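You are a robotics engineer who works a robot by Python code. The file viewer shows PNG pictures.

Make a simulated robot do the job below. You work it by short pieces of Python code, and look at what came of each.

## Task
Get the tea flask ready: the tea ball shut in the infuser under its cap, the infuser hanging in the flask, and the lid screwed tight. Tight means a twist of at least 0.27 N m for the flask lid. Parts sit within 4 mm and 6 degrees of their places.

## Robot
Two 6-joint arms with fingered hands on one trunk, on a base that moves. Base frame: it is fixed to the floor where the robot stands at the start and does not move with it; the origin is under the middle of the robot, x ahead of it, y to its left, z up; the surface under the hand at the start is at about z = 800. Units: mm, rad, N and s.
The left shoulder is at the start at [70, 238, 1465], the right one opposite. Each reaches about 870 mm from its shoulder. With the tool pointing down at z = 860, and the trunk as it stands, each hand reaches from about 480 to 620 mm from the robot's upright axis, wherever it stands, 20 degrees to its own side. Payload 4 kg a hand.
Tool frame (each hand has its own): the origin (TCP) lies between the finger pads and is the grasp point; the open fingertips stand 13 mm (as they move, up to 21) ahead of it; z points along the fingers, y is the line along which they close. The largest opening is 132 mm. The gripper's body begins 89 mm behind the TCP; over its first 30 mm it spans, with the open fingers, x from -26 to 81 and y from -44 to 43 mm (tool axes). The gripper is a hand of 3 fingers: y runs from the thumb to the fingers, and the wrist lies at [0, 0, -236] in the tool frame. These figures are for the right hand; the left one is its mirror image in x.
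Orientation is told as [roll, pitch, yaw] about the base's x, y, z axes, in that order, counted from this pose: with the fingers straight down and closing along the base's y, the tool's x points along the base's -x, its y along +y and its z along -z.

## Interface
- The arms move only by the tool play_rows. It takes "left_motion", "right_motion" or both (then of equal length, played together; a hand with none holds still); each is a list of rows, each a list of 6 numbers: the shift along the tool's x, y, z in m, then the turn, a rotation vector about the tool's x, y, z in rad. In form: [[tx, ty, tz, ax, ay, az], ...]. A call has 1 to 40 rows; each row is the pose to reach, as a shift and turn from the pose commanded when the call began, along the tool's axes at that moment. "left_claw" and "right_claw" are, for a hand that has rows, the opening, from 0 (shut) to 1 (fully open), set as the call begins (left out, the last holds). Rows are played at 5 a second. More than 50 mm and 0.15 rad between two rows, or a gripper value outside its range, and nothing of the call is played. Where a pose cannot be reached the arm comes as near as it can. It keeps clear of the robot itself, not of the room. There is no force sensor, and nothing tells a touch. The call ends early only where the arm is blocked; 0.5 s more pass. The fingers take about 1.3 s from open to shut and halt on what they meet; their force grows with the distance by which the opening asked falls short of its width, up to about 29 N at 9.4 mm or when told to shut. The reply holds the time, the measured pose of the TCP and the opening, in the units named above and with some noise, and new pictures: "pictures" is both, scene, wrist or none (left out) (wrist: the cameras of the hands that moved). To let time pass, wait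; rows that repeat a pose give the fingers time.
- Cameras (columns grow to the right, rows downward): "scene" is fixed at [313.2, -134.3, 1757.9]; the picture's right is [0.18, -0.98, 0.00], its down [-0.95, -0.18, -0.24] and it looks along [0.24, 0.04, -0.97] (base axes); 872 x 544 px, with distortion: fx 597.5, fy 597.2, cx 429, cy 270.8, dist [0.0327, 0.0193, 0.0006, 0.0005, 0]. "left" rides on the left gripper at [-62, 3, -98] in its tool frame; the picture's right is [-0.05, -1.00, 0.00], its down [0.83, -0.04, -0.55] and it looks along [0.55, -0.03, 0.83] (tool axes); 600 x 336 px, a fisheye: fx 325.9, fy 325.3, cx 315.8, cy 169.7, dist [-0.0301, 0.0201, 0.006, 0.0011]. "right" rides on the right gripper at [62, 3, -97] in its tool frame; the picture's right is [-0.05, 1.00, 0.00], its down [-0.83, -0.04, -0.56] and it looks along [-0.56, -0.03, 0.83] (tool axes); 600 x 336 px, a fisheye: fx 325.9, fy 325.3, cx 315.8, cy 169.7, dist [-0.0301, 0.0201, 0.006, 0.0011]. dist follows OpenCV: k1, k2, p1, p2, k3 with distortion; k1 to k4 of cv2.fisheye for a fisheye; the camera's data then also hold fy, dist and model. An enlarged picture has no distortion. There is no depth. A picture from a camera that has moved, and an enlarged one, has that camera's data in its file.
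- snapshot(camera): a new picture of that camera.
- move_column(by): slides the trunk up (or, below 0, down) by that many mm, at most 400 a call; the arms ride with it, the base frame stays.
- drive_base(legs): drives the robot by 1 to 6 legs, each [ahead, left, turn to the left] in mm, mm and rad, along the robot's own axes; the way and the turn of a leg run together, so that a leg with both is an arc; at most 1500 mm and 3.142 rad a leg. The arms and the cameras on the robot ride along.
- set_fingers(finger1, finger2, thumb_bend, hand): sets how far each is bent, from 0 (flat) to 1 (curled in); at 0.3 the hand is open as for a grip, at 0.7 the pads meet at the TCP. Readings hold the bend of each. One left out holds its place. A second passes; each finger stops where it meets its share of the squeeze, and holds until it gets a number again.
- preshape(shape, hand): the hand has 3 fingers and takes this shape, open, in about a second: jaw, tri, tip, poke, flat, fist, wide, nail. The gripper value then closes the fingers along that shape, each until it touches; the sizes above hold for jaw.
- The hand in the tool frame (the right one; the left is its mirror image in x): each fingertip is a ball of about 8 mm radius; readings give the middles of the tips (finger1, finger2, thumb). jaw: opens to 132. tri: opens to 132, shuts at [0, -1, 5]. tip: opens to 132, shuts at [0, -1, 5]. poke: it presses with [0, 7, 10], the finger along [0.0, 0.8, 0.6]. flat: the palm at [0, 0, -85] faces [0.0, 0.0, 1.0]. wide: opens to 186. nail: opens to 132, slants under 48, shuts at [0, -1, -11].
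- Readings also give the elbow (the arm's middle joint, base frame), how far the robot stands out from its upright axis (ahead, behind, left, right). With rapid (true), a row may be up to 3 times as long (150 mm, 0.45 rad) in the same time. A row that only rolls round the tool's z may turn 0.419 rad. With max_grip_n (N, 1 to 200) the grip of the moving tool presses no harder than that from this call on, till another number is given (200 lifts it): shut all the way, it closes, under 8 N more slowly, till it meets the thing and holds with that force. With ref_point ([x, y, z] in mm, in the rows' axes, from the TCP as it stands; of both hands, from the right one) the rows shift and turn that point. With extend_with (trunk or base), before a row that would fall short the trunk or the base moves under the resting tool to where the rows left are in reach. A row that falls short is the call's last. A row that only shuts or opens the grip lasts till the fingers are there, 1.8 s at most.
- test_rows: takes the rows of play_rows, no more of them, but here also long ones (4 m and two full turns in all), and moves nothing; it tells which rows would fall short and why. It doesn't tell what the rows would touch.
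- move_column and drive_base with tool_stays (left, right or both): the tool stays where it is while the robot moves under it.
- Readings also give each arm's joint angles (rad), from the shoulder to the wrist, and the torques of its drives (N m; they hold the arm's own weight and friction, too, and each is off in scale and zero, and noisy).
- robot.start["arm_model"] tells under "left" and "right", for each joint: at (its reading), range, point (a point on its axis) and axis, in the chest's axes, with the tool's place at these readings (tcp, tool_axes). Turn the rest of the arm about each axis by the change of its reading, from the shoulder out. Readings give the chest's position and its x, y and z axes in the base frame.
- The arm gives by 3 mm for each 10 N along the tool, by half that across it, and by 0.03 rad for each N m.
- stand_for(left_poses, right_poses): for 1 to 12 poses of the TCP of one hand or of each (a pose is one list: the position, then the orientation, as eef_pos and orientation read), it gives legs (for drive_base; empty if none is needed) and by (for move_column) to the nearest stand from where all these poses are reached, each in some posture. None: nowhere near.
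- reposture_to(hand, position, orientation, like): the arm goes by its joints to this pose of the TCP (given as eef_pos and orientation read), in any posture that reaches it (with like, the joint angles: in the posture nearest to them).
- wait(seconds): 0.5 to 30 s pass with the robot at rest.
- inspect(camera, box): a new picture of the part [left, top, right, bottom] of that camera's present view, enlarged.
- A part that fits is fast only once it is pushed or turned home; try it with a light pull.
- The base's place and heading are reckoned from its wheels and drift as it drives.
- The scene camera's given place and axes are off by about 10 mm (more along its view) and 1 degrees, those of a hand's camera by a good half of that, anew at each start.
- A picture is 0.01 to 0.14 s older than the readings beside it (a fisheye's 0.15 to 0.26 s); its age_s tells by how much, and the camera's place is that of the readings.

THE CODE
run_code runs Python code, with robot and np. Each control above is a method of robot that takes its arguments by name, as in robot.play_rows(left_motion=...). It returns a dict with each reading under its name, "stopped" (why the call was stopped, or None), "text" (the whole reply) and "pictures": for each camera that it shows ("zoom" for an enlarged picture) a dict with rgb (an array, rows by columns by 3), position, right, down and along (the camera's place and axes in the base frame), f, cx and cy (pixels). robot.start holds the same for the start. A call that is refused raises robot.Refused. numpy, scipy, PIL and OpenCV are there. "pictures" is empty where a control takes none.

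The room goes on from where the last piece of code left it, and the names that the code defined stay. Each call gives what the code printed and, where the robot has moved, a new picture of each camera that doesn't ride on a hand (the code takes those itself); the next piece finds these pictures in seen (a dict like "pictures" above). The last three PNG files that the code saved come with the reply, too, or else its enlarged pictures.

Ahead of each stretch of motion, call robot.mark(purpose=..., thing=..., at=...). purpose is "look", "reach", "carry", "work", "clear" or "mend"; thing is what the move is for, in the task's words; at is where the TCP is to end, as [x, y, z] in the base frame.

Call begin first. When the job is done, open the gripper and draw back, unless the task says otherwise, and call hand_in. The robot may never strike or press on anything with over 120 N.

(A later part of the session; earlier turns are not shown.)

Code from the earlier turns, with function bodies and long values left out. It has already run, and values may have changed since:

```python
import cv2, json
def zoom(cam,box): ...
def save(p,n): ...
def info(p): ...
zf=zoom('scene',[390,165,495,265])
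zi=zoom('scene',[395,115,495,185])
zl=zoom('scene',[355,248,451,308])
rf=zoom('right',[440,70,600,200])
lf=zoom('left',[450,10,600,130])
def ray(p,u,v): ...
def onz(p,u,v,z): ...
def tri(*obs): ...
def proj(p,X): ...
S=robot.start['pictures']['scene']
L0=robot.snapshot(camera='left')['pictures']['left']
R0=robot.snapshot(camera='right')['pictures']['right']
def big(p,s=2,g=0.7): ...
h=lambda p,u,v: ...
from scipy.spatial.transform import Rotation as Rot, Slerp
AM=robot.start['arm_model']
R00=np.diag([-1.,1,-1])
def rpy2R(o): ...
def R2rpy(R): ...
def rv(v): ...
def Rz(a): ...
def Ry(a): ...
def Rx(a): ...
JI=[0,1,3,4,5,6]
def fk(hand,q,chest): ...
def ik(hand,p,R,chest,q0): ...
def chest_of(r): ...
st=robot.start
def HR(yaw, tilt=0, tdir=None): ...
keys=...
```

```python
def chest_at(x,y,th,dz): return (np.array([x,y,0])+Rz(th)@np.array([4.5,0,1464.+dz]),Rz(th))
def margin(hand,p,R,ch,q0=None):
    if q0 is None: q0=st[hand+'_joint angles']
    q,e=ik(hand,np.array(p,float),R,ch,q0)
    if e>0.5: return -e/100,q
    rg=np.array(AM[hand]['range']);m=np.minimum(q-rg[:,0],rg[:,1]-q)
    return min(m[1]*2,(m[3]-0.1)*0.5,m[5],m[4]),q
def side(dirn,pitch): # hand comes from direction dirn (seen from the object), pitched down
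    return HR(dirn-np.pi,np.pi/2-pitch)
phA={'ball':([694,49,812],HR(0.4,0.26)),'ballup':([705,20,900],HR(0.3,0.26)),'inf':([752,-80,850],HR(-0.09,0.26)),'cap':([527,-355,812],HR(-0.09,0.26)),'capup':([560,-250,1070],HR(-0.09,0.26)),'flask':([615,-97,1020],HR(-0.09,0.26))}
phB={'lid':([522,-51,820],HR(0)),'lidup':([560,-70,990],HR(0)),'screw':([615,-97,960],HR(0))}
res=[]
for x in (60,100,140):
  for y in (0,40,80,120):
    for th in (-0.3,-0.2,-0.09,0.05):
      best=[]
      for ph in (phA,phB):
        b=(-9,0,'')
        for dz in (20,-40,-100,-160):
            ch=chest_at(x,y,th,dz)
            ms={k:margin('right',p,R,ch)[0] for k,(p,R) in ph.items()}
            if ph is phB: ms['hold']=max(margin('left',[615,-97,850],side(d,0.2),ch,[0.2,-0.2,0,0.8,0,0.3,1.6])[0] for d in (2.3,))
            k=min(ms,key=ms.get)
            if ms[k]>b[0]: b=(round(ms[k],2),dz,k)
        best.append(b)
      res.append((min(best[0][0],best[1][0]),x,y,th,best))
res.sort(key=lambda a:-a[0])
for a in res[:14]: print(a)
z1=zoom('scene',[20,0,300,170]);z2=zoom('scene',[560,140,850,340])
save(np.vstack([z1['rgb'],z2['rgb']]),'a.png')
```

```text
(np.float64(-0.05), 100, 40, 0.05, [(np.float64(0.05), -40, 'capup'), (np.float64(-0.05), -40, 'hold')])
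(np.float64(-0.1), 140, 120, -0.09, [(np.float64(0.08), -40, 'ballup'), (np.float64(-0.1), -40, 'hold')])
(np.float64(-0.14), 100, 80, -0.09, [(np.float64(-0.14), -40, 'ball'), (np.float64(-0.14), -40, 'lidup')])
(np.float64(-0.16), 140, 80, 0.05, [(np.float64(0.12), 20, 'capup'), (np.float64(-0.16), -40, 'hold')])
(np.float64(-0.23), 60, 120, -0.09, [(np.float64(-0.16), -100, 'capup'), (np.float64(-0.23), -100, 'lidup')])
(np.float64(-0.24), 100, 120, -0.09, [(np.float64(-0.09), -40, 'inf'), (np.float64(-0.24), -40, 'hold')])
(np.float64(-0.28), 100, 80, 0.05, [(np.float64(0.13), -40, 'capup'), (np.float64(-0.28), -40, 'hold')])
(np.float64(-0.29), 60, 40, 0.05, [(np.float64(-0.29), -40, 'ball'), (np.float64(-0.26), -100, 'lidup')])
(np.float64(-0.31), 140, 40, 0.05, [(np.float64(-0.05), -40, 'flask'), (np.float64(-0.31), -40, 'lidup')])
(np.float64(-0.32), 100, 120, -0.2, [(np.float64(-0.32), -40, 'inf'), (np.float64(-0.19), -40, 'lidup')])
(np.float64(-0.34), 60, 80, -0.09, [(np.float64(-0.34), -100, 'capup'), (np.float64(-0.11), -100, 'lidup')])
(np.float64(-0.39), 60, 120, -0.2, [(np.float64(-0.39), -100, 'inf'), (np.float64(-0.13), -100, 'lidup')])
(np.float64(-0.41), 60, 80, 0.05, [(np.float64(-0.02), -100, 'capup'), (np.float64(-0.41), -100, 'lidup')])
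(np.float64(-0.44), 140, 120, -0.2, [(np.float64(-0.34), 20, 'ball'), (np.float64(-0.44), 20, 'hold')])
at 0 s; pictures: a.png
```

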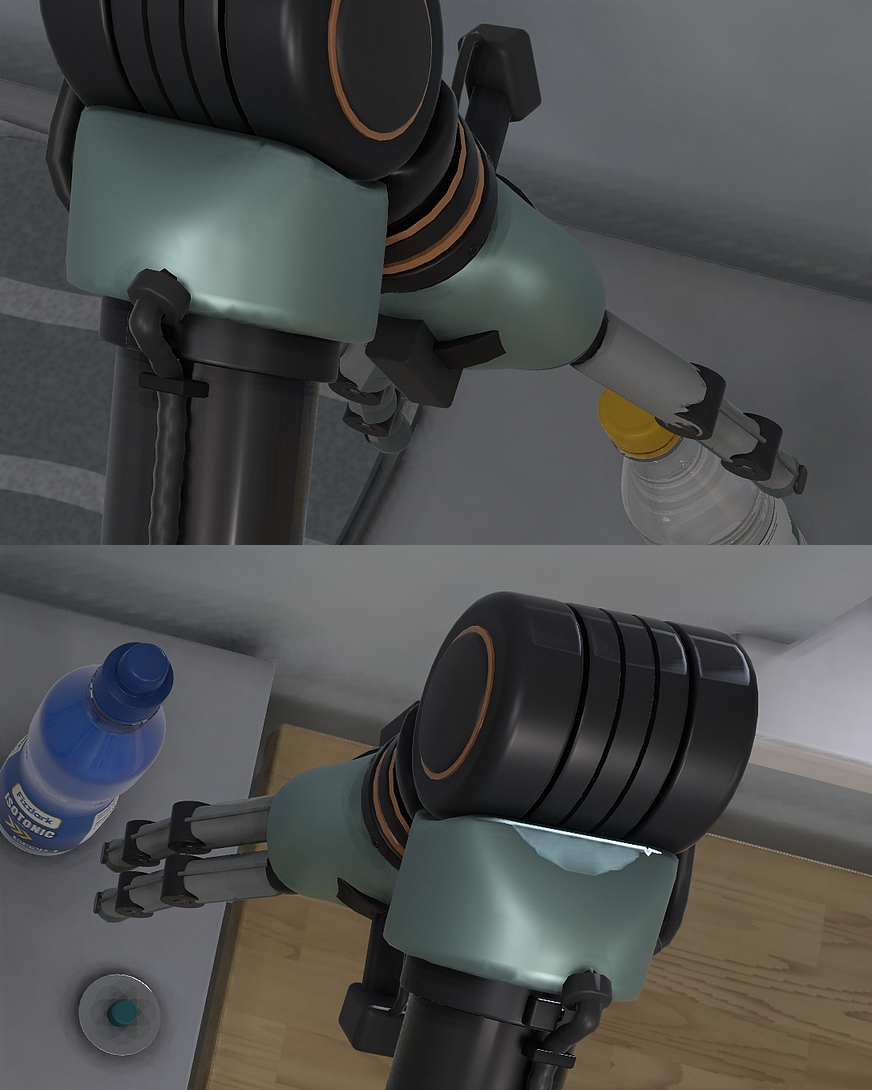

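```python
phB={'lid':([522,-51,820],HR(0)),'lidup':([545,-62,975],HR(0)),'screw':([615,-97,950],HR(0))}
for (x,y,th) in [(120,60,0.03),(130,80,0),(100,50,0.05),(140,110,-0.07),(110,40,0.08),(80,20,0.0),(60,0,0),(120,20,0.12)]:
  print('==',x,y,th)
  for dz in (0,-40,-80,-120):
    ch=chest_at(x,y,th,dz)
    a={k:round(float(margin('right',p,R,ch)[0]),2) for k,(p,R) in {**phA,**phB}.items()}
    hh={(d,pt):round(float(margin('left',[615,-97,855],side(d,pt),ch,[0.2,-0.2,0,0.8,0,0.3,1.6])[0]),2) for d in (2.15,2.3) for pt in (0.15,0.35,0.6)}
    print(dz,list(a.values()),list(hh.values()))
print(list(a))
```

```text
== 120 60 0.03
0 [-0.05, 0.16, 0.13, 0.53, 0.13, 0.23, 0.26, 0.06, 0.28] [-0.49, -0.18, -0.2, -0.51, -0.07, -0.55]
-40 [0.15, 0.11, 0.32, 0.44, 0.09, 0.17, 0.18, -0.08, 0.16] [-0.12, 0.02, -0.76, -0.03, -0.28, -1.19]
-80 [0.08, 0.05, 0.42, 0.37, 0.01, 0.1, 0.1, -0.3, 0.04] [0.05, -0.31, -1.23, -0.17, -0.68, -1.66]
-120 [0.02, -0.04, 0.45, 0.31, -0.29, -0.04, -0.01, -0.69, -0.22] [-0.18, -0.69, -1.62, -0.54, -1.07, -1.98]
== 130 80 0
0 [0.11, 0.16, 0.19, 0.54, 0.13, 0.26, 0.28, 0.09, 0.27] [-0.49, -0.16, -0.35, -0.51, -0.08, -0.71]
-40 [0.15, 0.1, 0.34, 0.46, 0.1, 0.2, 0.21, 0.0, 0.15] [-0.09, -0.08, -0.93, -0.02, -0.43, -1.36]
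-80 [0.08, 0.04, 0.44, 0.38, 0.06, 0.09, 0.13, -0.22, 0.03] [0.01, -0.47, -1.39, -0.32, -0.84, -1.83]
-120 [0.01, -0.07, 0.45, 0.32, -0.11, -0.09, 0.03, -0.64, -0.25] [-0.33, -0.86, -1.8, -0.7, -1.24, -2.09]
== 100 50 0.05
0 [-0.23, 0.2, -0.11, 0.54, 0.15, 0.27, 0.28, 0.11, 0.29] [-0.58, -0.28, -0.03, -0.59, -0.23, -0.38]
-40 [0.17, 0.15, 0.23, 0.46, 0.08, 0.22, 0.21, 0.03, 0.18] [-0.22, 0.06, -0.61, -0.15, -0.14, -1.05]
-80 [0.13, 0.1, 0.36, 0.38, -0.07, 0.11, 0.13, -0.13, 0.06] [0.09, -0.16, -1.09, -0.04, -0.54, -1.53]
-120 [0.07, 0.05, 0.44, 0.32, -0.42, -0.01, 0.04, -0.52, -0.16] [-0.04, -0.53, -1.48, -0.41, -0.93, -1.89]
== 140 110 -0.07
0 [0.15, 0.14, 0.16, 0.56, 0.15, 0.27, 0.3, 0.1, 0.27] [-0.51, -0.1, -0.45, -0.5, -0.17, -0.82]
-40 [0.12, 0.07, 0.33, 0.49, 0.12, 0.2, 0.23, 0.02, 0.16] [-0.06, -0.19, -1.07, -0.01, -0.54, -1.52]
-80 [0.05, 0.01, 0.43, 0.42, 0.05, 0.08, 0.15, -0.19, 0.04] [-0.07, -0.58, -1.54, -0.43, -0.95, -1.99]
-120 [-0.08, -0.19, 0.42, 0.35, -0.14, -0.1, 0.05, -0.61, -0.23] [-0.45, -0.97, -1.92, -0.81, -1.35, -2.16]
== 110 40 0.08
0 [-0.14, 0.2, 0.11, 0.51, 0.12, 0.25, 0.27, 0.08, 0.28] [-0.54, -0.24, -0.12, -0.55, -0.16, -0.46]
-40 [0.18, 0.15, 0.31, 0.43, 0.09, 0.2, 0.19, 0.0, 0.16] [-0.17, 0.04, -0.66, -0.11, -0.2, -1.08]
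-80 [0.12, 0.09, 0.41, 0.36, 0.01, 0.1, 0.11, -0.22, 0.04] [0.07, -0.23, -1.13, -0.09, -0.6, -1.56]
-120 [0.06, 0.04, 0.49, 0.29, -0.3, -0.05, 0.02, -0.62, -0.23] [-0.1, -0.61, -1.52, -0.46, -0.99, -1.93]
== 80 20 0.0
0 [-0.59, 0.05, -0.43, 0.57, 0.12, 0.01, 0.12, -0.32, 0.27] [-0.52, -0.18, 0.15, -0.46, -0.1, -0.13]
-40 [-0.35, 0.03, -0.21, 0.48, -0.01, -0.16, 0.04, -0.57, 0.23] [-0.15, 0.22, -0.45, -0.06, 0.12, -0.7]
-80 [-0.16, -0.1, 0.07, 0.41, -0.42, -0.33, -0.17, -0.79, 0.14] [0.25, 0.14, -0.73, 0.15, 0.03, -1.09]
-120 [-0.15, -0.31, 0.27, 0.34, -0.87, -0.46, -0.47, -1.02, 0.03] [0.18, -0.17, -1.01, 0.06, -0.33, -1.42]
== 60 0 0
0 [-0.81, -0.29, -0.63, 0.55, 0.13, -0.09, 0.09, -0.41, 0.23] [-0.54, -0.24, 0.18, -0.49, -0.15, -0.07]
-40 [-0.59, -0.04, -0.43, 0.5, 0.01, -0.28, 0.01, -0.65, 0.19] [-0.19, 0.22, -0.43, -0.12, 0.21, -0.68]
-80 [-0.35, -0.09, -0.23, 0.43, -0.37, -0.45, -0.27, -0.87, 0.15] [0.23, 0.24, -0.73, 0.24, 0.13, -0.97]
-120 [-0.18, -0.3, -0.04, 0.36, -0.8, -0.58, -0.57, -1.07, 0.08] [0.27, -0.19, -0.92, 0.16, -0.26, -1.24]
== 120 20 0.12
0 [-0.02, 0.18, 0.23, 0.47, 0.08, 0.19, 0.23, 0.02, 0.26] [-0.46, -0.14, -0.13, -0.44, -0.03, -0.46]
-40 [0.16, 0.12, 0.37, 0.39, 0.05, 0.12, 0.15, -0.21, 0.14] [-0.14, 0.04, -0.64, -0.01, -0.18, -1.04]
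-80 [0.1, 0.06, 0.46, 0.32, 0.01, 0.05, 0.05, -0.45, 0.03] [0.08, -0.22, -1.09, -0.06, -0.57, -1.5]
-120 [0.03, 0.01, 0.48, 0.26, -0.26, -0.03, -0.15, -0.83, -0.27] [-0.08, -0.59, -1.49, -0.43, -0.96, -1.91]
['ball', 'ballup', 'inf', 'cap', 'capup', 'flask', 'lid', 'lidup', 'screw']
at 0 s; pictures: none, as the robot has not moved
```

```python
TZ=797.
OBS={'b1':(638,210,1020,34),'b2':(577,92,1020,34),'b3':(502,-191,1015,34),'blue':(644,-292,1036,36)}
CYL={'flask':[615,-97,948,34],'lid':[522,-51,835,33],'inf':[752,-80,856,28]}
WP=np.array([795.,-80,0]);WN=np.array([-np.cos(0.09),np.sin(0.09),0])
def spheres(hand,P,R,w,q=None,chest=None):
    s=1 if hand=='right' else -1
    L=[];y=w/2+8
    for t in np.linspace(0,1,6):
        yy=y+(34-y)*t+10*np.sin(np.pi*t)*(1-w/132);zz=5-95*t;r=9+4*min(1,3*t)
        L+=[(12,yy,zz,r),(-12,yy,zz,r),(0,-yy,zz,r)]
    for zz in(-105,-125): L+=[(0,18,zz,29),(0,-18,zz,29)]
    L+=[(66,3,-103,19),(55,0,-130,14),(42,0,-155,14),(-45,0,-160,18),(0,0,-155,36),(0,0,-190,38)]
    L=np.array(L,float);L[:,0]*=s
    C=L[:,:3]@R.T+P;r=L[:,3]
    if q is not None:
        _,_,pts,ax=fk(hand,q,chest);W=pts[5];E=pts[3];F=pts[4]
        ex=[W+ax[5]*k for k in(-25,0,25)]+[W+(F-W)*t for t in(.2,.35)]
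        rr=[48,48,48,52,50]
        ex+=[W+(F-W)*t for t in(.55,.75,1)]+[(F+E)/2,E];rr+=[38,42,48,55,62]
        C=np.vstack([C,ex]);r=np.r_[r,rr]
    return C,r
def dcyl(C,x,y,z0,z1,r):
    a=np.hypot(C[:,0]-x,C[:,1]-y)-r;b=np.maximum(C[:,2]-z1,z0-C[:,2])
    return np.where((a>0)&(b>0),np.hypot(a,b),np.maximum(a,b))
def clear(hand,P,R,w,q=None,chest=None,skip=()):
    C,r=spheres(hand,P,R,w,q,chest);d={}
    for k,(x,y,z,rad) in OBS.items():
        d[k]=(np.minimum(np.minimum(dcyl(C,x,y,700,z-50,rad),dcyl(C,x,y,700,z-32,rad-8)),dcyl(C,x,y,700,z,19))-r).min()
    for k,(x,y,z,rad) in CYL.items(): d[k]=(dcyl(C,x,y,700,z,rad)-r).min()
    d['wall']=((C-WP)@WN-r).min()
    d['table']=np.where((C-WP)@WN-r<375,C[:,2]-TZ-r,999).min()
    return {k:round(float(v)) for k,v in d.items() if k not in skip}
def ev(hand,p,R,w,ch,skip=(),q0=None):
    m,q=margin(hand,p,R,ch,q0);d=clear(hand,np.array(p,float),R,w,q,ch,skip);k=min(d,key=d.get)
    return f'{m:.2f}/{k}{d[k]}'
QL=[0.2,-0.2,0,0.8,0,0.3,1.6]
for (x,y,th,dz) in [(90,30,0.02,-45),(100,30,0.04,-45),(110,30,0.05,-45),(110,40,0.02,-45),(120,40,0.0,-45),(110,10,0.08,-45),(130,30,0.03,-45)]:
    ch=chest_at(x,y,th,dz);print('==',x,y,th,dz)
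    print(' ball',[ev('right',[694,49,815],HR(yw,t),50,ch,['table']) for yw in(0.45,0.6) for t in(0.26,0.35,0.45)],'up',[ev('right',[715,0,900],HR(0.45,t),30,ch) for t in(0.26,0.35)])
    print(' inf',[ev('right',[752,-80,845],HR(0.2,t),80,ch,['inf']) for t in(0.2,0.26,0.35)],'overflask',[ev('right',[615,-97,1015],HR(0.2,t),50,ch) for t in(0.2,0.26,0.35)])
    print(' cap',ev('right',[527,-355,812],HR(0.2,0.26),45,ch,['table']),'lid',ev('right',[522,-51,820],HR(0.3),90,ch,['lid']),'lidup',ev('right',[548,-62,985],HR(0.8,0.2,1.2),66,ch),'screw',ev('right',[615,-97,950],HR(0),66,ch,['flask']))
    print(' hold',[ev('left',[615,-97,860],side(d,pt),66,ch,['flask','lid'],QL) for d in(2.25,2.35) for pt in(0.2,0.3,0.4)])
```

```text
== 90 30 0.02 -45
 ball ['-0.14/b210', '0.11/b22', '0.11/b20', '-0.15/b219', '0.13/b214', '0.16/b216'] up ['0.17/flask26', '0.17/flask17']
 inf ['-0.15/flask0', '-0.03/flask-5', '0.21/flask-12'] overflask ['0.16/flask51', '0.14/flask50', '0.12/flask49']
 cap 0.47/blue70 lid 0.08/table9 lidup 0.08/flask20 screw 0.20/b378
 hold ['0.16/b28', '0.10/b27', '0.04/b28', '0.09/b227', '0.03/b226', '-0.11/b224']
== 100 30 0.04 -45
 ball ['0.12/b29', '0.12/b22', '0.12/b20', '0.11/b217', '0.16/b214', '0.17/b216'] up ['0.19/flask26', '0.19/flask17']
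 inf ['0.04/flask0', '0.20/flask-5', '0.30/flask-12'] overflask ['0.16/flask51', '0.17/flask50', '0.14/flask49']
 cap 0.45/blue70 lid 0.09/table9 lidup 0.10/flask20 screw 0.18/b378
 hold ['0.13/b28', '0.07/b27', '0.00/b28', '0.06/b227', '0.00/b226', '-0.24/b222']
== 110 30 0.05 -45
 ball ['0.11/b29', '0.11/b22', '0.11/b20', '0.14/b218', '0.15/b214', '0.17/b216'] up ['0.18/flask26', '0.18/flask17']
 inf ['0.21/flask0', '0.28/flask-5', '0.35/flask-12'] overflask ['0.15/flask51', '0.17/flask50', '0.14/flask49']
 cap 0.43/blue70 lid 0.08/table9 lidup 0.10/flask20 screw 0.16/b378
 hold ['0.11/b29', '0.04/b28', '-0.09/b26', '0.04/b227', '-0.08/b225', '-0.33/b222']
== 110 40 0.02 -45
 ball ['0.10/b29', '0.09/b22', '0.10/b20', '0.13/b218', '0.14/b215', '0.15/b216'] up ['0.16/flask26', '0.16/flask17']
 inf ['0.16/flask0', '0.25/flask-5', '0.33/flask-12'] overflask ['0.16/flask51', '0.15/flask50', '0.13/flask49']
 cap 0.45/blue70 lid 0.08/table9 lidup 0.09/flask20 screw 0.17/b378
 hold ['0.11/b29', '0.04/b27', '-0.08/b26', '0.04/b227', '-0.08/b225', '-0.33/b221']
== 120 40 0.0 -45
 ball ['0.05/b29', '0.05/b22', '0.05/b20', '0.08/b218', '0.09/b215', '0.11/b216'] up ['0.11/flask26', '0.11/flask17']
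 inf ['0.20/flask0', '0.28/flask-5', '0.35/flask-12'] overflask ['0.08/flask51', '0.06/flask50', '0.03/flask49']
 cap 0.44/blue70 lid 0.02/table9 lidup -0.01/flask20 screw 0.17/b378
 hold ['0.11/b29', '0.05/b28', '-0.07/b27', '0.05/b227', '-0.07/b225', '-0.31/b222']
== 110 10 0.08 -45
 ball ['0.10/b28', '0.10/b22', '0.09/b20', '0.13/b217', '0.14/b214', '0.15/b216'] up ['0.17/flask26', '0.16/flask17']
 inf ['0.23/flask0', '0.29/flask-5', '0.36/flask-12'] overflask ['0.13/flask51', '0.10/flask50', '0.06/flask49']
 cap 0.41/blue70 lid 0.04/table9 lidup 0.02/flask20 screw 0.17/b378
 hold ['0.13/b29', '0.07/b28', '0.01/b28', '0.07/b227', '0.01/b226', '-0.23/b224']
== 130 30 0.03 -45
 ball ['0.04/b210', '0.04/b22', '0.04/b20', '0.07/b218', '0.08/b215', '0.10/b216'] up ['0.10/flask26', '0.10/flask17']
 inf ['0.29/flask0', '0.34/flask-5', '0.40/flask-12'] overflask ['0.06/flask51', '0.03/flask50', '-0.01/flask49']
 cap 0.41/blue70 lid 0.00/table9 lidup -0.10/flask20 screw 0.16/b378
 hold ['0.10/b29', '0.04/b28', '-0.12/b27', '0.04/b227', '-0.11/b225', '-0.36/b223']
at 0 s; pictures: none, as the robot has not moved
```

```python
for (x,y,th,dz) in [(110,30,0.05,-45),(105,30,0.05,-55),(112,25,0.06,-50)]:
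    ch=chest_at(x,y,th,dz);print('==',x,y,th,dz)
    for yw in(-0.5,-0.35,-0.2,0.45):
        print(' inf',yw,[ev('right',[752,-80,848],HR(yw,t),76,ch,['inf']) for t in(0.15,0.2,0.26)],'up',ev('right',[745,-80,950],HR(yw,0.2),50,ch))
    print(' ball',[ev('right',[694,49,815],HR(yw,t),50,ch,['table']) for yw in(0.6,0.7,0.8) for t in(0.2,0.3)])
    print(' lid',ev('right',[522,-51,820],HR(0.3),90,ch,['lid']),' hold',[ev('left',[615,-97,860],side(d,pt),66,ch,['flask','lid'],QL) for d in(2.3,2.35) for pt in(0.1,0.15,0.2,0.25)])
    print(' left park')
    for p,d,pt in [([470,250,980],2.6,0.3),([480,200,1000],2.7,0.5),([500,20,960],2.5,0.3)]:
        print('   ',ev('left',p,side(d,pt),100,ch,[],QL),margin('left',p,side(d,pt),ch,QL)[1].round(2))
```

```text
== 110 30 0.05 -45
 inf -0.5 ['-0.04/wall4', '0.10/wall4', '0.19/wall4'] up 0.33/wall15
 inf -0.35 ['-0.02/wall5', '0.16/wall10', '0.23/wall10'] up 0.35/wall20
 inf -0.2 ['0.07/wall4', '0.19/flask12', '0.26/flask9'] up 0.37/wall20
 inf 0.45 ['0.11/wall7', '0.21/flask9', '0.28/flask5'] up 0.48/wall21
 ball ['0.12/b222', '0.15/b216', '0.10/b227', '0.17/b223', '0.07/b231', '0.19/flask29']
 lid 0.08/table9  hold ['0.03/table16', '0.11/b218', '0.07/b218', '0.04/b217', '0.08/table16', '0.07/table24', '0.04/b227', '0.01/b226']
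 left park
    0.21/b1115 [-0.73  0.42  0.    1.99 -1.22  0.4   2.98]
    -1.74/b290 [-0.72  0.07  0.    2.24 -2.37  0.62  3.  ]
    -0.31/b24 [-0.61 -0.4   0.    1.84 -2.05  0.78  2.92]
== 105 30 0.05 -55
 inf -0.5 ['-0.03/wall4', '0.12/wall4', '0.20/wall4'] up 0.33/wall15
 inf -0.35 ['0.03/wall5', '0.17/wall10', '0.24/wall10'] up 0.35/wall20
 inf -0.2 ['0.10/wall4', '0.20/flask12', '0.27/flask9'] up 0.37/wall20
 inf 0.45 ['0.13/wall7', '0.22/flask9', '0.29/flask5'] up 0.48/wall21
 ball ['0.14/b222', '0.14/b216', '0.14/b227', '0.16/b223', '0.12/b231', '0.19/flask29']
 lid 0.07/table9  hold ['0.12/table16', '0.09/b219', '0.06/b219', '0.02/b218', '0.09/table16', '0.06/table24', '0.02/b228', '-0.03/b227']
 left park
    -0.12/b1115 [-0.73  0.44  0.    2.02 -1.27  0.38  3.  ]
    -1.83/b290 [-0.71  0.07  0.    2.27 -2.41  0.65  3.  ]
    -0.37/b24 [-0.61 -0.4   0.    1.87 -2.09  0.8   2.95]
== 112 25 0.06 -50
 inf -0.5 ['0.07/wall4', '0.17/wall4', '0.23/wall4'] up 0.32/wall15
 inf -0.35 ['0.13/wall5', '0.21/wall10', '0.27/wall10'] up 0.34/wall20
 inf -0.2 ['0.16/wall4', '0.23/flask12', '0.29/flask9'] up 0.36/wall20
 inf 0.45 ['0.18/wall7', '0.25/flask9', '0.31/flask5'] up 0.48/wall21
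 ball ['0.13/b222', '0.13/b216', '0.15/b227', '0.16/b223', '0.16/b231', '0.18/flask29']
 lid 0.06/table9  hold ['0.13/table16', '0.10/b219', '0.06/b218', '0.03/b218', '0.10/table16', '0.06/table24', '0.03/b227', '0.00/b227']
 left park
    0.20/b1115 [-0.74  0.44  0.    2.   -1.21  0.39  3.  ]
    -1.79/b290 [-0.72  0.1   0.    2.26 -2.37  0.62  3.  ]
    -0.31/b24 [-0.62 -0.4   0.    1.86 -2.06  0.8   2.93]
at 0 s; pictures: none, as the robot has not moved
```

```python
robot.mark(purpose='reach',thing='tea ball',at=[661,-301,1060])
r=robot.drive_base(legs=[[114,19,0.06]])
print(r['text'])
print(info(r['pictures']['scene']))
last=r
```

```text
t: 1.9
left_eef_pos: [689.5, 243.4, 1091.3]
left_orientation: [0.001, 0.002, 0.06]
left_grip_width: 131.7
left_shape: jaw
left_bend: [0.3, 0.3, 0.3]
left_fingertips: [[-11.6, 74.0, 4.3], [11.5, 74.5, 4.9], [-0.2, -75.2, 4.2]]
left_joint angles: [0.634, -0.124, 0.0, 1.361, -0.112, -1.995, 1.599]
left_joint torques: [14.07, -1.8, -0.32, 6.04, 0.04, -0.05, -0.02]
left_elbow: [385.8, 237.8, 1225.9]
right_eef_pos: [664.2, -302.8, 1060.4]
right_orientation: [0.0, 0.003, 0.059]
right_grip_width: 131.8
right_shape: jaw
right_bend: [0.3, 0.3, 0.3]
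right_fingertips: [[12.2, 74.4, 4.1], [-12.6, 73.7, 6.1], [-0.6, -74.5, 4.5]]
right_joint angles: [0.428, 0.34, 0.0, 1.541, 0.335, -1.969, -1.581]
right_joint torques: [12.19, 4.04, -0.22, 5.78, 0.1, -0.15, 0.07]
right_elbow: [357.8, -307.4, 1203.6]
trunk travel left (down, up): [-910.0, 30.0]
robot x, y, heading: [113.4, 21.0, 0.061]
stands out: [674.0, 250.0, 298.0, 444.0]
chest position: [120.6, 22.6, 1464.1]
chest axes: [[0.9982, 0.0595, -0.0038], [-0.0595, 0.9982, 0.0004], [0.0038, -0.0002, 1.0]]
{'position': [313.2, -134.3, 1757.9], 'right': [0.1828, -0.9832, 0.0], 'down': [-0.9544, -0.1774, -0.24], 'along': [0.236, 0.0439, -0.9708], 'f': 597.5, 'cx': 429.0, 'cy': 270.8, 'fy': 597.2, 'dist': [0.0327, 0.0193, 0.0006, 0.0005, 0.0], 'model': 'radial', 'age_s': 0.128}
at 2 s; pictures: scene
```

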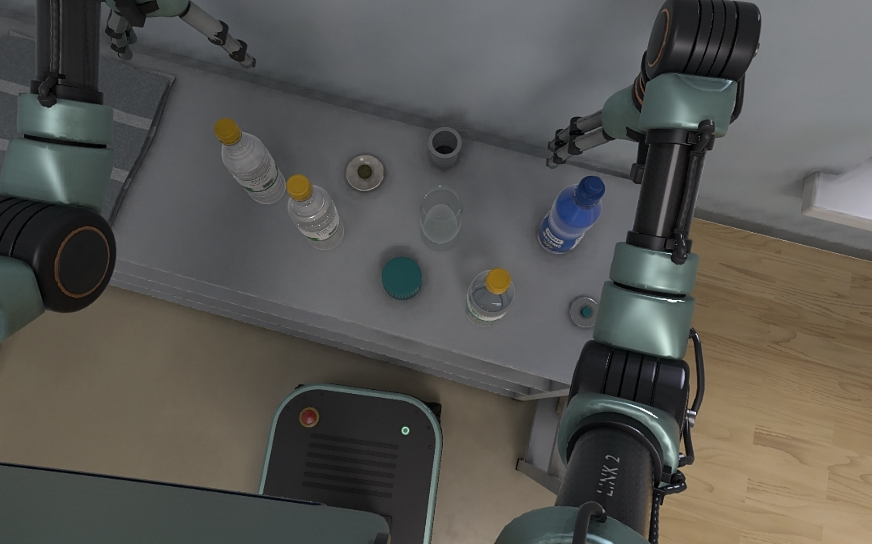

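```python
from scipy.interpolate import CubicSpline, PchipInterpolator
L1=robot.snapshot(camera='left')['pictures']['left'];R1=robot.snapshot(camera='right')['pictures']['right'];S1=seen['scene']
r1=last
def pose(hand,r=None):
    r=r or last; return np.array(r[hand+'_eef_pos'],float),rpy2R(r[hand+'_orientation'])
def path(wps,step=40,rstep=0.12,n=None,ease=True):
    Ps=np.array([w[0] for w in wps],float);Rs=Rot.from_matrix([w[1] for w in wps])
    seg=np.array([max(np.linalg.norm(Ps[i+1]-Ps[i])/step,(Rs[i+1]*Rs[i].inv()).magnitude()/rstep,1e-3) for i in range(len(wps)-1)])
    s=np.r_[0,np.cumsum(seg)];f=PchipInterpolator(s,Ps);sl=Slerp(s,Rs)
    u=np.linspace(0,s[-1],400);PP=f(u);RR=sl(u)
    d=np.maximum(np.linalg.norm(np.diff(PP,axis=0),axis=1)/step,(RR[1:]*RR[:-1].inv()).magnitude()/rstep);c=np.r_[0,np.cumsum(d)]
    if n is None: n=max(1,int(np.ceil(c[-1]+(2 if ease and c[-1]>1 else 0))))
    v=np.ones(n)
    if ease and n>=4: v[0]=v[-1]=0.35;v[1]=v[-2]=0.75
    t=np.clip(np.interp(np.cumsum(v)/v.sum()*c[-1],c,u),0,s[-1])
    return [(f(x),sl(x).as_matrix()) for x in t]
def rows_of(p0,R0,pth): return [[*(R0.T@(p-p0)/1000).tolist(),*Rot.from_matrix(R0.T@R).as_rotvec().tolist()] for p,R in pth]
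def sim(hand,pth,w,ch=None,q0=None,skip=(),verbose=True):
    ch=ch or chest_of(last);q=np.array(q0 if q0 is not None else last[hand+'_joint angles'],float)
    for i,(p,R) in enumerate(pth):
        q,e=ik(hand,np.array(p,float),R,ch,q);d=clear(hand,np.array(p,float),R,w,q,ch,skip);ks=sorted(d,key=d.get)[:2]
        if verbose: print(i,np.round(p).astype(int),q[JI].round(2),'err %.1f'%e,[(k,d[k]) for k in ks])
    return q
def dzch(dz): c=chest_of(last); return (c[0]+[0,0,dz],c[1])
np.set_printoptions(suppress=True,linewidth=170)
pL,RL=pose('left')
WAIT=(np.array([455,175,1010.]),side(2.35,0.45))
pl=path([(pL,RL),([560,250,1100],HR(-0.4,0.6)),(WAIT[0]+[0,0,50],WAIT[1])])
q=sim('left',pl,132)
print('later');HOLD=(np.array([615,-97,860.]),side(2.35,0.17))
q=sim('left',path([WAIT,([490,70,930],side(2.4,0.3)),([550,-28,878],side(2.38,0.18)),HOLD]),100,dzch(-50),q,skip=['lid'])
```

```text
0 [ 682  244 1093] [ 0.6  -0.12  1.42 -0.11 -1.99  1.57] err 0.0 [('wall', 60), ('b1', 71)]
1 [ 667  246 1095] [ 0.51 -0.12  1.58 -0.09 -1.99  1.51] err 0.0 [('b1', 68), ('wall', 83)]
2 [ 647  248 1097] [ 0.39 -0.11  1.76 -0.05 -1.97  1.43] err 0.0 [('b1', 68), ('b2', 104)]
3 [ 627  249 1099] [ 0.28 -0.09  1.91  0.01 -1.93  1.37] err 0.0 [('b1', 70), ('b2', 97)]
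4 [ 608  250 1100] [ 0.17 -0.05  2.05  0.09 -1.86  1.33] err 0.0 [('b1', 77), ('b2', 94)]
5 [ 588  250 1100] [ 0.05  0.02  2.16  0.2  -1.77  1.3 ] err 0.0 [('b1', 87), ('b2', 94)]
6 [ 569  250 1100] [-0.07  0.11  2.26  0.32 -1.65  1.29] err 0.0 [('b2', 98), ('b1', 101)]
7 [ 550  249 1099] [-0.2   0.25  2.32  0.47 -1.47  1.32] err 0.0 [('b2', 106), ('b1', 114)]
8 [ 531  242 1096] [-0.33  0.39  2.35  0.61 -1.25  1.31] err 0.0 [('b1', 111), ('b2', 112)]
9 [ 512  231 1090] [-0.46  0.46  2.36  0.71 -1.04  1.24] err 0.0 [('b1', 106), ('b2', 118)]
10 [ 493  215 1082] [-0.56  0.48  2.34  0.82 -0.86  1.07] err 0.0 [('b1', 102), ('b2', 126)]
11 [ 475  197 1072] [-0.64  0.44  2.29  0.99 -0.75  0.81] err 0.0 [('b1', 101), ('b2', 135)]
12 [ 461  182 1064] [-0.68  0.38  2.25  1.15 -0.72  0.56] err 0.0 [('b1', 104), ('b2', 130)]
13 [ 455  175 1060] [-0.7   0.36  2.22  1.23 -0.71  0.44] err 0.0 [('b1', 107), ('b2', 124)]
later
0 [ 457  166 1002] [-0.69  0.28  2.19  1.22 -0.74  0.38] err 0.0 [('b2', 95), ('b1', 99)]
1 [462 146 985] [-0.66  0.14  2.12  1.22 -0.79  0.25] err 0.0 [('b2', 72), ('b1', 92)]
2 [470 119 964] [-0.63 -0.01  2.01  1.23 -0.81  0.09] err 0.0 [('b2', 44), ('b1', 90)]
3 [481  92 944] [-0.59 -0.12  1.89  1.26 -0.81 -0.06] err 0.0 [('b2', 19), ('b1', 95)]
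4 [493  64 926] [-0.54 -0.2   1.77  1.31 -0.8  -0.2 ] err 0.0 [('b2', -3), ('b1', 105)]
5 [507  36 909] [-0.47 -0.25  1.63  1.37 -0.79 -0.33] err 0.0 [('b2', -12), ('table', 90)]
6 [524   9 894] [-0.39 -0.29  1.47  1.44 -0.77 -0.46] err 0.0 [('b2', -3), ('table', 75)]
7 [543 -18 882] [-0.29 -0.32  1.3   1.54 -0.75 -0.6 ] err 0.0 [('b2', 8), ('table', 53)]
8 [564 -45 872] [-0.18 -0.34  1.14  1.6  -0.73 -0.7 ] err 0.0 [('b2', 22), ('table', 41)]
9 [587 -70 865] [-0.06 -0.36  0.96  1.68 -0.7  -0.8 ] err 0.0 [('flask', 22), ('b2', 27)]
10 [606 -89 861] [ 0.05 -0.37  0.8   1.77 -0.68 -0.9 ] err 0.0 [('flask', 14), ('b2', 29)]
11 [615 -97 860] [ 0.1  -0.37  0.71  1.83 -0.67 -0.96] err 0.0 [('flask', 10), ('b2', 28)]
at 2 s; pictures: none, as the robot has not moved
```

```python
pL,RL=pose('left');pR,RR_=pose('right')
WAIT=(np.array([440,70,955.]),side(2.35,0.12))
pl=path([(pL,RL),([545,235,1100],HR(-0.45,0.7)),([460,140,1055],side(2.37,0.4)),(WAIT[0]+[0,0,50],WAIT[1])],rstep=0.135)
q=sim('left',pl,110)
print(ev('left',*WAIT,110,dzch(-50),[],q),margin('left',*WAIT,dzch(-50),q))
pr=path([(pR,RR_),([650,-230,1078],HR(0.2,0.13)),([635,-115,1085],HR(0.45,0.25))],n=len(pl))
sim('right',pr,100)
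print(robot.test_rows(left_motion=rows_of(pL,RL,pl),right_motion=rows_of(pR,RR_,pr))['text'])
```

```text
0 [ 681  243 1093] [ 0.59 -0.13  1.43 -0.11 -1.99  1.57] err 0.0 [('wall', 62), ('b1', 68)]
1 [ 664  243 1095] [ 0.49 -0.13  1.61 -0.09 -1.98  1.5 ] err 0.0 [('b1', 65), ('wall', 87)]
2 [ 641  243 1097] [ 0.36 -0.12  1.81 -0.05 -1.95  1.42] err 0.0 [('b1', 67), ('b2', 105)]
3 [ 619  242 1099] [ 0.23 -0.1   1.98  0.02 -1.89  1.36] err 0.0 [('b1', 71), ('b2', 98)]
4 [ 597  240 1100] [ 0.1  -0.05  2.12  0.12 -1.81  1.31] err 0.0 [('b1', 80), ('b2', 94)]
5 [ 576  238 1100] [-0.04  0.02  2.23  0.25 -1.68  1.28] err 0.0 [('b1', 94), ('b2', 95)]
6 [ 555  236 1100] [-0.18  0.13  2.32  0.38 -1.51  1.26] err 0.0 [('b2', 100), ('b1', 101)]
7 [ 534  231 1099] [-0.33  0.27  2.37  0.53 -1.29  1.26] err 0.0 [('b1', 104), ('b2', 108)]
8 [ 511  215 1092] [-0.47  0.34  2.38  0.65 -1.06  1.17] err 0.0 [('b1', 101), ('b2', 112)]
9 [ 490  190 1081] [-0.59  0.29  2.34  0.79 -0.89  0.93] err 0.0 [('b1', 100), ('b2', 116)]
10 [ 471  162 1067] [-0.66  0.19  2.27  0.99 -0.81  0.58] err 0.0 [('b1', 104), ('b2', 110)]
11 [ 457  134 1051] [-0.69  0.09  2.16  1.22 -0.8   0.22] err 0.0 [('b2', 87), ('b1', 113)]
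12 [ 447  104 1031] [-0.7  -0.03  2.    1.46 -0.83 -0.14] err 0.0 [('b2', 70), ('b1', 124)]
13 [ 442   81 1013] [-0.68 -0.1   1.86  1.61 -0.87 -0.37] err 0.0 [('b2', 58), ('b1', 133)]
14 [ 440   70 1005] [-0.66 -0.12  1.79  1.67 -0.9  -0.47] err 0.0 [('b2', 53), ('b1', 139)]
0.31/b246 (np.float64(0.3106425203188116), array([-0.65894558, -0.12061414,  0.        ,  1.79198496,  1.67273191, -0.89797804, -0.46970003]))
0 [ 663 -298 1062] [ 0.43  0.33  1.54  0.32 -1.97 -1.59] err 0.0 [('blue', 29), ('wall', 50)]
1 [ 661 -288 1065] [ 0.42  0.31  1.58  0.31 -1.97 -1.59] err 0.0 [('blue', 37), ('wall', 56)]
2 [ 658 -274 1069] [ 0.39  0.28  1.64  0.3  -1.98 -1.6 ] err 0.0 [('blue', 29), ('wall', 65)]
3 [ 655 -260 1073] [ 0.37  0.26  1.69  0.28 -1.98 -1.62] err 0.0 [('blue', 25), ('wall', 73)]
4 [ 653 -246 1076] [ 0.36  0.22  1.73  0.25 -1.98 -1.64] err 0.0 [('blue', 26), ('wall', 81)]
5 [ 650 -232 1078] [ 0.34  0.19  1.77  0.22 -1.98 -1.66] err 0.0 [('blue', 28), ('wall', 89)]
6 [ 648 -218 1079] [ 0.32  0.15  1.8   0.18 -1.98 -1.69] err 0.0 [('blue', 30), ('wall', 95)]
7 [ 646 -203 1081] [ 0.31  0.1   1.82  0.15 -1.98 -1.72] err 0.0 [('blue', 35), ('wall', 101)]
8 [ 644 -189 1082] [ 0.3   0.06  1.85  0.11 -1.98 -1.76] err 0.0 [('blue', 43), ('wall', 107)]
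9 [ 642 -174 1083] [ 0.29  0.01  1.86  0.07 -1.97 -1.8 ] err 0.0 [('blue', 53), ('wall', 111)]
10 [ 640 -160 1084] [ 0.28 -0.04  1.88  0.03 -1.96 -1.84] err 0.0 [('blue', 65), ('wall', 112)]
11 [ 638 -145 1084] [ 0.27 -0.09  1.89 -0.01 -1.95 -1.89] err 0.0 [('blue', 78), ('wall', 114)]
12 [ 637 -131 1085] [ 0.26 -0.14  1.9  -0.06 -1.94 -1.93] err 0.0 [('blue', 92), ('wall', 115)]
13 [ 635 -120 1085] [ 0.25 -0.17  1.91 -0.09 -1.93 -1.97] err 0.0 [('blue', 102), ('wall', 116)]
14 [ 635 -115 1085] [ 0.25 -0.19  1.91 -0.1  -1.92 -1.98] err 0.0 [('blue', 107), ('wall', 116)]
right hand would fall short: row 14, 15 (row 14: the arm would meet the robot's body; short by 4.0 mm and 0.017 rad; no clear posture reaches the last pose from here; it does with the base 71.0 mm ahead and 71.0 to the left; it does with the tool turned by [0.227, 0.105, 0.07] rad about the base axes; with extend_with the robot looks for a place from which the rows are in reach)
left fingertips at the last pose, as now bent (base frame): [[495.0, 117.0, 1016.0], [493.0, 119.0, 993.0], [387.0, 15.0, 1005.0]]
right fingertips at the last pose, as now bent (base frame): [[591.0, -53.0, 1078.0], [612.0, -43.0, 1084.0], [666.0, -182.0, 1082.0]]
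at 2 s; pictures: scene
```

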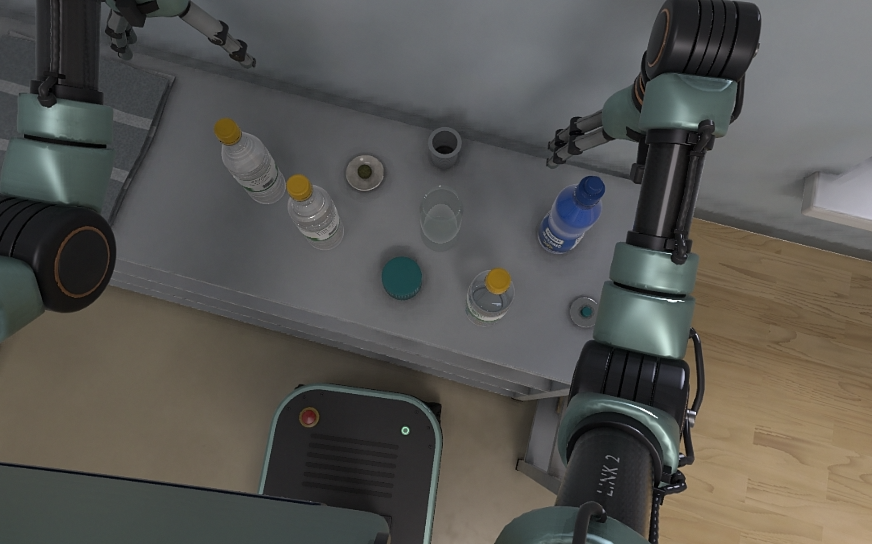

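```python
import time,re
def test(hand,pth,frm=None):
    p0,R0=frm or pose(hand)
    t=robot.test_rows(**{hand+'_motion':rows_of(p0,R0,pth)})['text']
    return t.split('\n')[0]
ch=chest_of(last);qs=np.array(last['right_joint angles'])
t0=time.time()
for q1,q4 in [(0.0,1.5),(0.25,1.5),(0.45,1.2),(0.65,1.0),(0.85,0.7),(-0.3,1.7)]:
    def qq(q2): return np.array([q1,q2,0,q4,0,-1.4,-1.6])
    ql=[qs+(qq(0.1)-qs)*t for t in(.5,1)]+[qq(v) for v in np.arange(-0.04,-0.401,-0.02)]
    pth=[fk('right',q,ch)[:2] for q in ql]
    t=test('right',pth);m=re.search(r'row (\d+)',t)
    print(q1,q4,'first short q2=',ql[int(m.group(1))-1][1].round(2) if m else None,t[:60],t[t.find('('):][:70])
print(time.time()-t0)
```

```text
0.0 1.5 first short q2= -0.18 right hand would fall short: row 10, 11, 12, 13, 14, 15, 16, (row 10: the arm would meet the robot's body; short by 6.0 mm and 0.01
0.25 1.5 first short q2= -0.18 right hand would fall short: row 10, 11, 12, 13, 14, 15, 16, (row 10: the arm would meet the robot's body; short by 9.0 mm and 0.01
0.45 1.2 first short q2= -0.22 right hand would fall short: row 12, 13, 14, 15, 16, 17, 18, (row 12: the arm would meet the robot's body; short by 13.0 mm and 0.0
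0.65 1.0 first short q2= -0.28 right hand would fall short: row 15, 16, 17, 18, 19, 20, 21  (row 15: the arm would meet the robot's body; short by 14.0 mm and 0.0
0.85 0.7 first short q2= -0.32 right hand would fall short: row 17, 18, 19, 20, 21 (row 17: (row 17: the arm would meet the robot's body; short by 6.0 mm and 0.0 
-0.3 1.7 first short q2= -0.18 right hand would fall short: row 10, 11, 12, 13, 14, 15, 16, (row 10: the arm would meet the robot's body; short by 8.0 mm and 0.01
2.6761629581451416
at 2 s; pictures: scene
```

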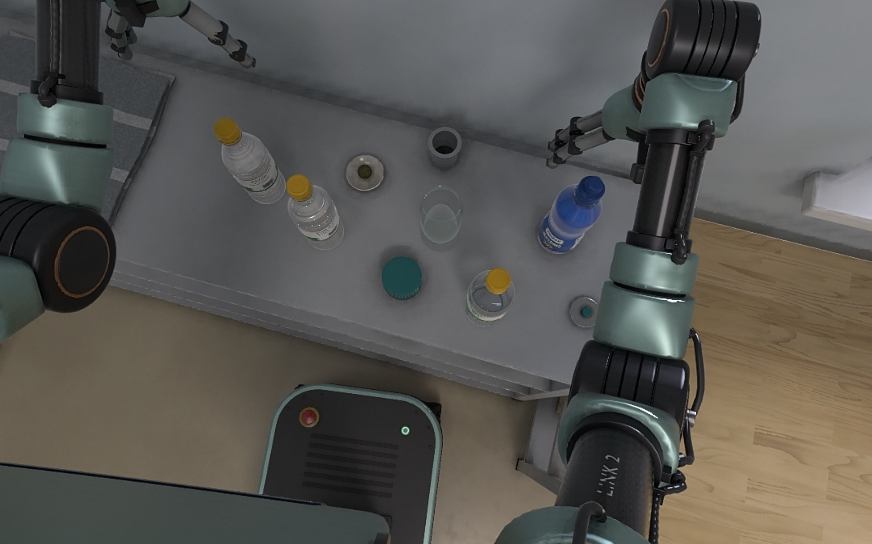

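```python
LIM={}
for hand in('right','left'):
    qs=np.array(last[hand+'_joint angles']);out=[]
    for q1,q4 in [(0.3,1.3),(0.45,1.2),(0.55,1.1),(0.65,1.0),(0.75,.9),(0.85,0.8),(0.95,0.7),(1.05,0.6),(1.2,0.5)]:
        def qq(q2): return np.array([q1,q2,0,q4,0,-1.4,qs[6]])
        ql=[qs+(qq(0.0)-qs)*t for t in(.5,1)]+[qq(v) for v in np.arange(-0.12,-0.401,-0.01)]
        t=test(hand,[fk(hand,q,ch)[:2] for q in ql]);m=re.search(r'row (\d+)',t)
        v=ql[int(m.group(1))-1][1].round(2) if m else -0.41
        out.append((q1,float(v),t[t.find('('):][8:40]))
    print(hand,out);LIM[hand]=np.array([o[:2] for o in out])
```

```text
right [(0.3, -0.17, "the arm would meet the robot's b"), (0.45, -0.21, " the arm would meet the robot's "), (0.55, -0.24, " the arm would meet the robot's "), (0.65, -0.27, " the arm would meet the robot's "), (0.75, -0.3, " the arm would meet the robot's "), (0.85, -0.32, " the arm would meet the robot's "), (0.95, -0.34, " the arm would meet the robot's "), (1.05, -0.36, " the arm would meet the robot's "), (1.2, -0.39, " the arm would meet the robot's ")]
left [(0.3, -0.17, "the arm would meet the robot's b"), (0.45, -0.21, " the arm would meet the robot's "), (0.55, -0.24, " the arm would meet the robot's "), (0.65, -0.27, " the arm would meet the robot's "), (0.75, -0.3, " the arm would meet the robot's "), (0.85, -0.32, " the arm would meet the robot's "), (0.95, -0.35, " the arm would meet the robot's "), (1.05, -0.37, " the arm would meet the robot's "), (1.2, -0.39, " the arm would meet the robot's ")]
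at 2 s; pictures: scene
```

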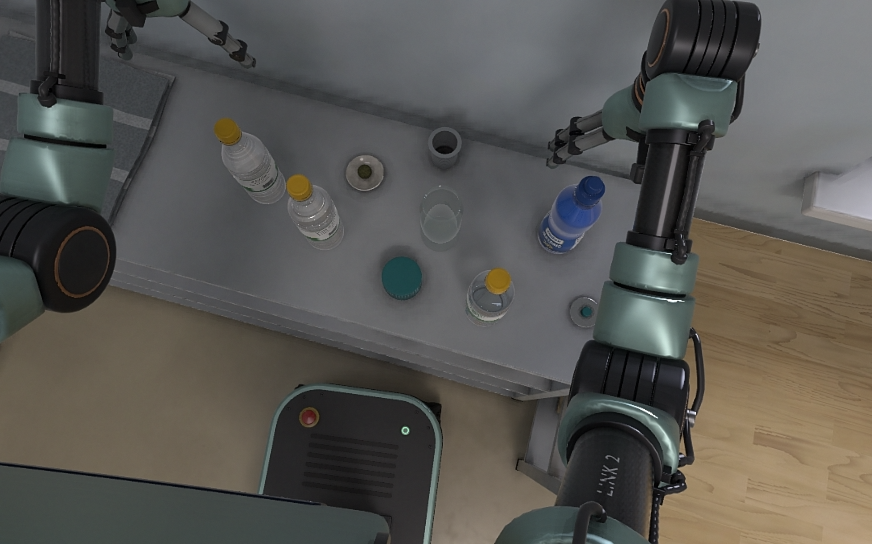

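```python
def q2lim(q1): return np.interp(q1,[0.3,0.45,0.55,0.65,0.75,0.85,0.95,1.05,1.2],[-0.16,-0.2,-0.23,-0.26,-0.29,-0.31,-0.33,-0.35,-0.38])
def qm(hand,q):
    rg=np.array(AM[hand]['range']);m=np.minimum(q-rg[:,0],rg[:,1]-q)
    a={'q2':(q[1]-q2lim(q[0]))*2,'el':(q[3]-0.1)*0.4,'elb':m[3],'q6':m[5],'q5':m[4],'q7':m[6]};k=min(a,key=a.get);return a[k],k
def margin(hand,p,R,ch,q0=None):
    if q0 is None: q0=st[hand+'_joint angles']
    q,e=ik(hand,np.array(p,float),R,ch,q0)
    if e>0.5: return min(qm(hand,q)[0],0)-e/100,q
    return qm(hand,q)[0],q
QL=[0.3,-0.1,0,0.8,1.8,-0.7,-0.9];QR=[0.7,-0.2,0,0.8,-0.2,-1.3,-1.6]
phA={'ball':([694,49,812],HR(0.8,0.35)),'ballup':([715,0,890],HR(0.6,0.3)),'inf':([752,-80,850],HR(-0.25,0.2)),'infup':([720,-90,1020],HR(0.2,0.2)),'cap':([527,-355,812],HR(0.2,0.2)),'flask':([615,-97,1020],HR(0.6,0.2)),'flask2':([615,-97,950],HR(0.6,0.2)),'lid':([522,-51,820],HR(0)),'lidup':([548,-62,985],HR(0.8,0.25,1.3))}
print(list(phA))
for x,y,th in [(113,21,0.06),(113,21,0.15),(113,21,0.25),(113,70,0.1),(120,100,0.06),(130,100,0.12),(130,140,0.0)]:
    for dz in(-20,-60,-100):
        ch=chest_at(x,y,th,dz)
        print(x,y,th,dz,[round(float(margin('right',p,R,ch,QR)[0]),2) for p,R in phA.values()])
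def fB(v,d):
    x,y,th,dz,pt=v;ch=chest_at(x,y,th,dz)
    return min(margin('right',[615,-97,950],HR(th),ch,QR)[0],margin('left',[615,-97,855],side(d,pt),ch,QL)[0])
from scipy.optimize import minimize
for d in(2.3,2.4):
  for th in(0.1,0.25,0.4):
    x0=np.array([615,-97])-560*np.array([np.cos(th),np.sin(th)])+100*np.array([-np.sin(th),np.cos(th)])
    o=minimize(lambda v:-fB([v[0],v[1],th,v[2],0.15],d),[x0[0],x0[1],-120],method='Nelder-Mead',options=dict(maxfev=90,initial_simplex=np.array([x0[0],x0[1],-120])+np.vstack([np.zeros(3),30*np.eye(3)])))
    print(d,th,o.x.round(0),round(-o.fun,3))
```

```text
['ball', 'ballup', 'inf', 'infup', 'cap', 'flask', 'flask2', 'lid', 'lidup']
113 21 0.06 -20 [-0.07, -0.15, -0.05, 0.01, 0.54, -0.17, -0.09, -0.37, -0.28]
113 21 0.06 -60 [-0.22, -0.21, 0.15, 0.01, 0.6, -0.21, -0.14, -0.47, -0.35]
113 21 0.06 -100 [-0.31, -0.26, 0.08, 0.02, 0.66, -0.46, -0.18, -0.75, -0.64]
113 21 0.15 -20 [-0.04, -0.03, 0.21, 0.21, 0.56, 0.11, 0.15, -0.23, -0.01]
113 21 0.15 -60 [-0.13, -0.07, 0.25, 0.16, 0.62, 0.01, 0.13, -0.3, -0.05]
113 21 0.15 -100 [-0.2, -0.1, 0.21, 0.06, 0.67, -0.36, 0.11, -0.39, -0.4]
113 21 0.25 -20 [0.06, 0.13, 0.3, 0.24, 0.57, 0.13, 0.35, -0.05, 0.18]
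113 21 0.25 -60 [0.0, 0.11, 0.38, 0.12, 0.63, 0.01, 0.23, -0.1, 0.05]
113 21 0.25 -100 [-0.03, 0.1, 0.38, 0.01, 0.69, -0.39, 0.1, -0.16, -0.25]
113 70 0.1 -20 [0.02, 0.06, 0.2, 0.28, 0.51, 0.13, 0.33, -0.08, 0.15]
113 70 0.1 -60 [-0.05, 0.03, 0.31, 0.17, 0.58, 0.01, 0.23, -0.14, 0.02]
113 70 0.1 -100 [-0.11, 0.0, 0.3, 0.06, 0.63, -0.36, 0.1, -0.2, -0.34]
120 100 0.06 -20 [0.04, 0.09, 0.21, 0.27, 0.49, 0.13, 0.35, -0.01, 0.15]
120 100 0.06 -60 [-0.04, 0.05, 0.31, 0.16, 0.55, 0.01, 0.23, -0.06, 0.02]
120 100 0.06 -100 [-0.09, 0.03, 0.32, 0.06, 0.61, -0.35, 0.1, -0.11, -0.33]
130 100 0.12 -20 [0.07, 0.16, 0.3, 0.24, 0.51, 0.14, 0.35, 0.09, 0.18]
130 100 0.12 -60 [0.03, 0.14, 0.38, 0.13, 0.57, 0.02, 0.23, 0.06, 0.06]
130 100 0.12 -100 [0.0, 0.13, 0.39, 0.02, 0.62, -0.32, 0.11, 0.02, -0.19]
130 140 0.0 -20 [0.06, 0.12, 0.21, 0.28, 0.44, 0.14, 0.35, 0.07, 0.15]
130 140 0.0 -60 [-0.01, 0.09, 0.31, 0.17, 0.51, 0.02, 0.23, 0.04, 0.03]
130 140 0.0 -100 [-0.06, 0.07, 0.34, 0.06, 0.57, -0.32, 0.11, -0.0, -0.3]
2.3 0.1 [  1. -57. -98.] 0.013
2.3 0.25 [   6. -128. -117.] 0.035
2.3 0.4 [  27. -196. -131.] 0.035
2.4 0.1 [  6. -67. -80.] -0.03
2.4 0.25 [ -44. -200. -160.] 0.143
2.4 0.4 [  21. -210. -121.] 0.035
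at 2 s; pictures: none, as the robot has not moved
```

```python
def baseclear(x,y,th):
    c=np.array([[250,-150,0],[240,-205,0],[250,150,0],[240,205,0]])@Rz(th).T+[x,y,0]
    return (436+c[:,1]*0.085-c[:,0]).min()
print(list(phA))
for x,y,th in [(115,110,0.12),(115,130,0.1),(110,110,0.17),(105,100,0.22),(120,150,0.06),(110,130,0.15)]:
    for dz in(0,-25):
        ch=chest_at(x,y,th,dz)
        print(x,y,th,dz,round(baseclear(x,y,th)),[round(float(margin('right',p,R,ch,QR)[0]),2) for p,R in phA.values()])
def fB(v,d,pt=0.15):
    x,y,th,dz=v;ch=chest_at(x,y,th,dz)
    return [margin('right',[615,-97,z],HR(th),ch,[1.1,-0.2,0,0.5,-0.1,-1.7,-1.6])[0] for z in(945,990)]+[margin('left',[615,-97,855],side(d,pt),ch,QL)[0]]
for d in(2.33,):
  for th in(0.1,0.2,0.3,0.4):
    x0=np.array([615,-97])-660*np.array([np.cos(th),np.sin(th)])+65*np.array([-np.sin(th),np.cos(th)])
    o=minimize(lambda v:-min(fB([v[0],v[1],th,v[2]],d)),[x0[0],x0[1],-160],method='Nelder-Mead',options=dict(maxfev=110,initial_simplex=np.array([x0[0],x0[1],-160])+np.vstack([np.zeros(3),20*np.eye(3)])))
    print(d,th,o.x.round(0),np.round(fB([o.x[0],o.x[1],th,o.x[2]],d),3))
```

```text
['ball', 'ballup', 'inf', 'infup', 'cap', 'flask', 'flask2', 'lid', 'lidup']
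115 110 0.12 0 53 [0.19, 0.25, 0.19, 0.32, 0.44, 0.22, 0.42, 0.17, 0.25]
115 110 0.12 -25 53 [0.14, 0.24, 0.27, 0.25, 0.49, 0.14, 0.35, 0.16, 0.18]
115 130 0.1 0 57 [0.22, 0.29, 0.17, 0.33, 0.42, 0.23, 0.43, 0.24, 0.26]
115 130 0.1 -25 57 [0.18, 0.28, 0.26, 0.26, 0.46, 0.16, 0.36, 0.23, 0.19]
110 110 0.17 0 50 [0.26, 0.35, 0.22, 0.32, 0.45, 0.25, 0.44, 0.27, 0.29]
110 110 0.17 -25 50 [0.22, 0.34, 0.29, 0.25, 0.49, 0.18, 0.37, 0.27, 0.23]
105 100 0.22 0 48 [0.29, 0.41, 0.24, 0.32, 0.46, 0.27, 0.46, 0.33, 0.32]
105 100 0.22 -25 48 [0.27, 0.41, 0.31, 0.25, 0.5, 0.2, 0.39, 0.33, 0.26]
120 150 0.06 0 59 [0.22, 0.29, 0.15, 0.33, 0.39, 0.23, 0.43, 0.26, 0.25]
120 150 0.06 -25 59 [0.18, 0.28, 0.24, 0.26, 0.44, 0.16, 0.36, 0.25, 0.19]
110 130 0.15 0 55 [0.28, 0.39, 0.21, 0.33, 0.42, 0.26, 0.45, 0.34, 0.31]
110 130 0.15 -25 55 [0.26, 0.39, 0.28, 0.26, 0.47, 0.19, 0.38, 0.34, 0.24]
2.33 0.1 [ -51. -104. -140.] [0.122 0.122 0.122]
2.33 0.2 [ -52. -166. -169.] [0.154 0.154 0.154]
2.33 0.3 [ -48. -226. -204.] [0.181 0.182 0.181]
2.33 0.4 [ -29. -302. -229.] [0.169 0.169 0.17 ]
at 2 s; pictures: none, as the robot has not moved
```

```python
robot.mark(purpose='reach',thing='tea ball',at=[693,-157,1060])
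last=r2=robot.drive_base(legs=[[6,84,0.11]])
def brief(r,hands=('right',)):
    print('t',r['t'],'stopped',r['stopped'],'base',r['robot x, y, heading'],'chest',r['chest position'])
    for h_ in hands: print(h_,r[h_+'_eef_pos'],r[h_+'_orientation'],'w',r[h_+'_grip_width'],'q',r[h_+'_joint angles'],'tq',r[h_+'_joint torques'],'tips',r[h_+'_fingertips'],'bend',r[h_+'_bend'])
brief(last,('right','left'))
R2=robot.snapshot(camera='right')['pictures']['right']
save(big(R2),'a.png')
```

```text
t 3.7 stopped None base [113.0, 110.5, 0.165] chest [115.4, 110.1, 1463.4]
right [691.2, -154.0, 1061.8] [-0.002, 0.001, 0.17] w 131.8 q [0.429, 0.339, 0.0, 1.539, 0.333, -1.969, -1.583] tq [12.11, 4.18, 0.06, 5.54, 0.04, -0.06, 0.02] tips [[12.2, 74.4, 4.1], [-12.6, 73.7, 6.1], [-0.6, -74.5, 4.5]] bend [0.3, 0.3, 0.3]
left [657.5, 392.2, 1089.8] [0.0, 0.002, 0.169] w 131.7 q [0.635, -0.124, 0.0, 1.358, -0.11, -1.995, 1.599] tq [14.63, -2.0, -0.56, 6.05, 0.14, -0.02, -0.02] tips [[-11.6, 74.0, 4.3], [11.5, 74.5, 4.9], [-0.2, -75.2, 4.2]] bend [0.3, 0.3, 0.3]
at 4 s; pictures: scene, a.png
```

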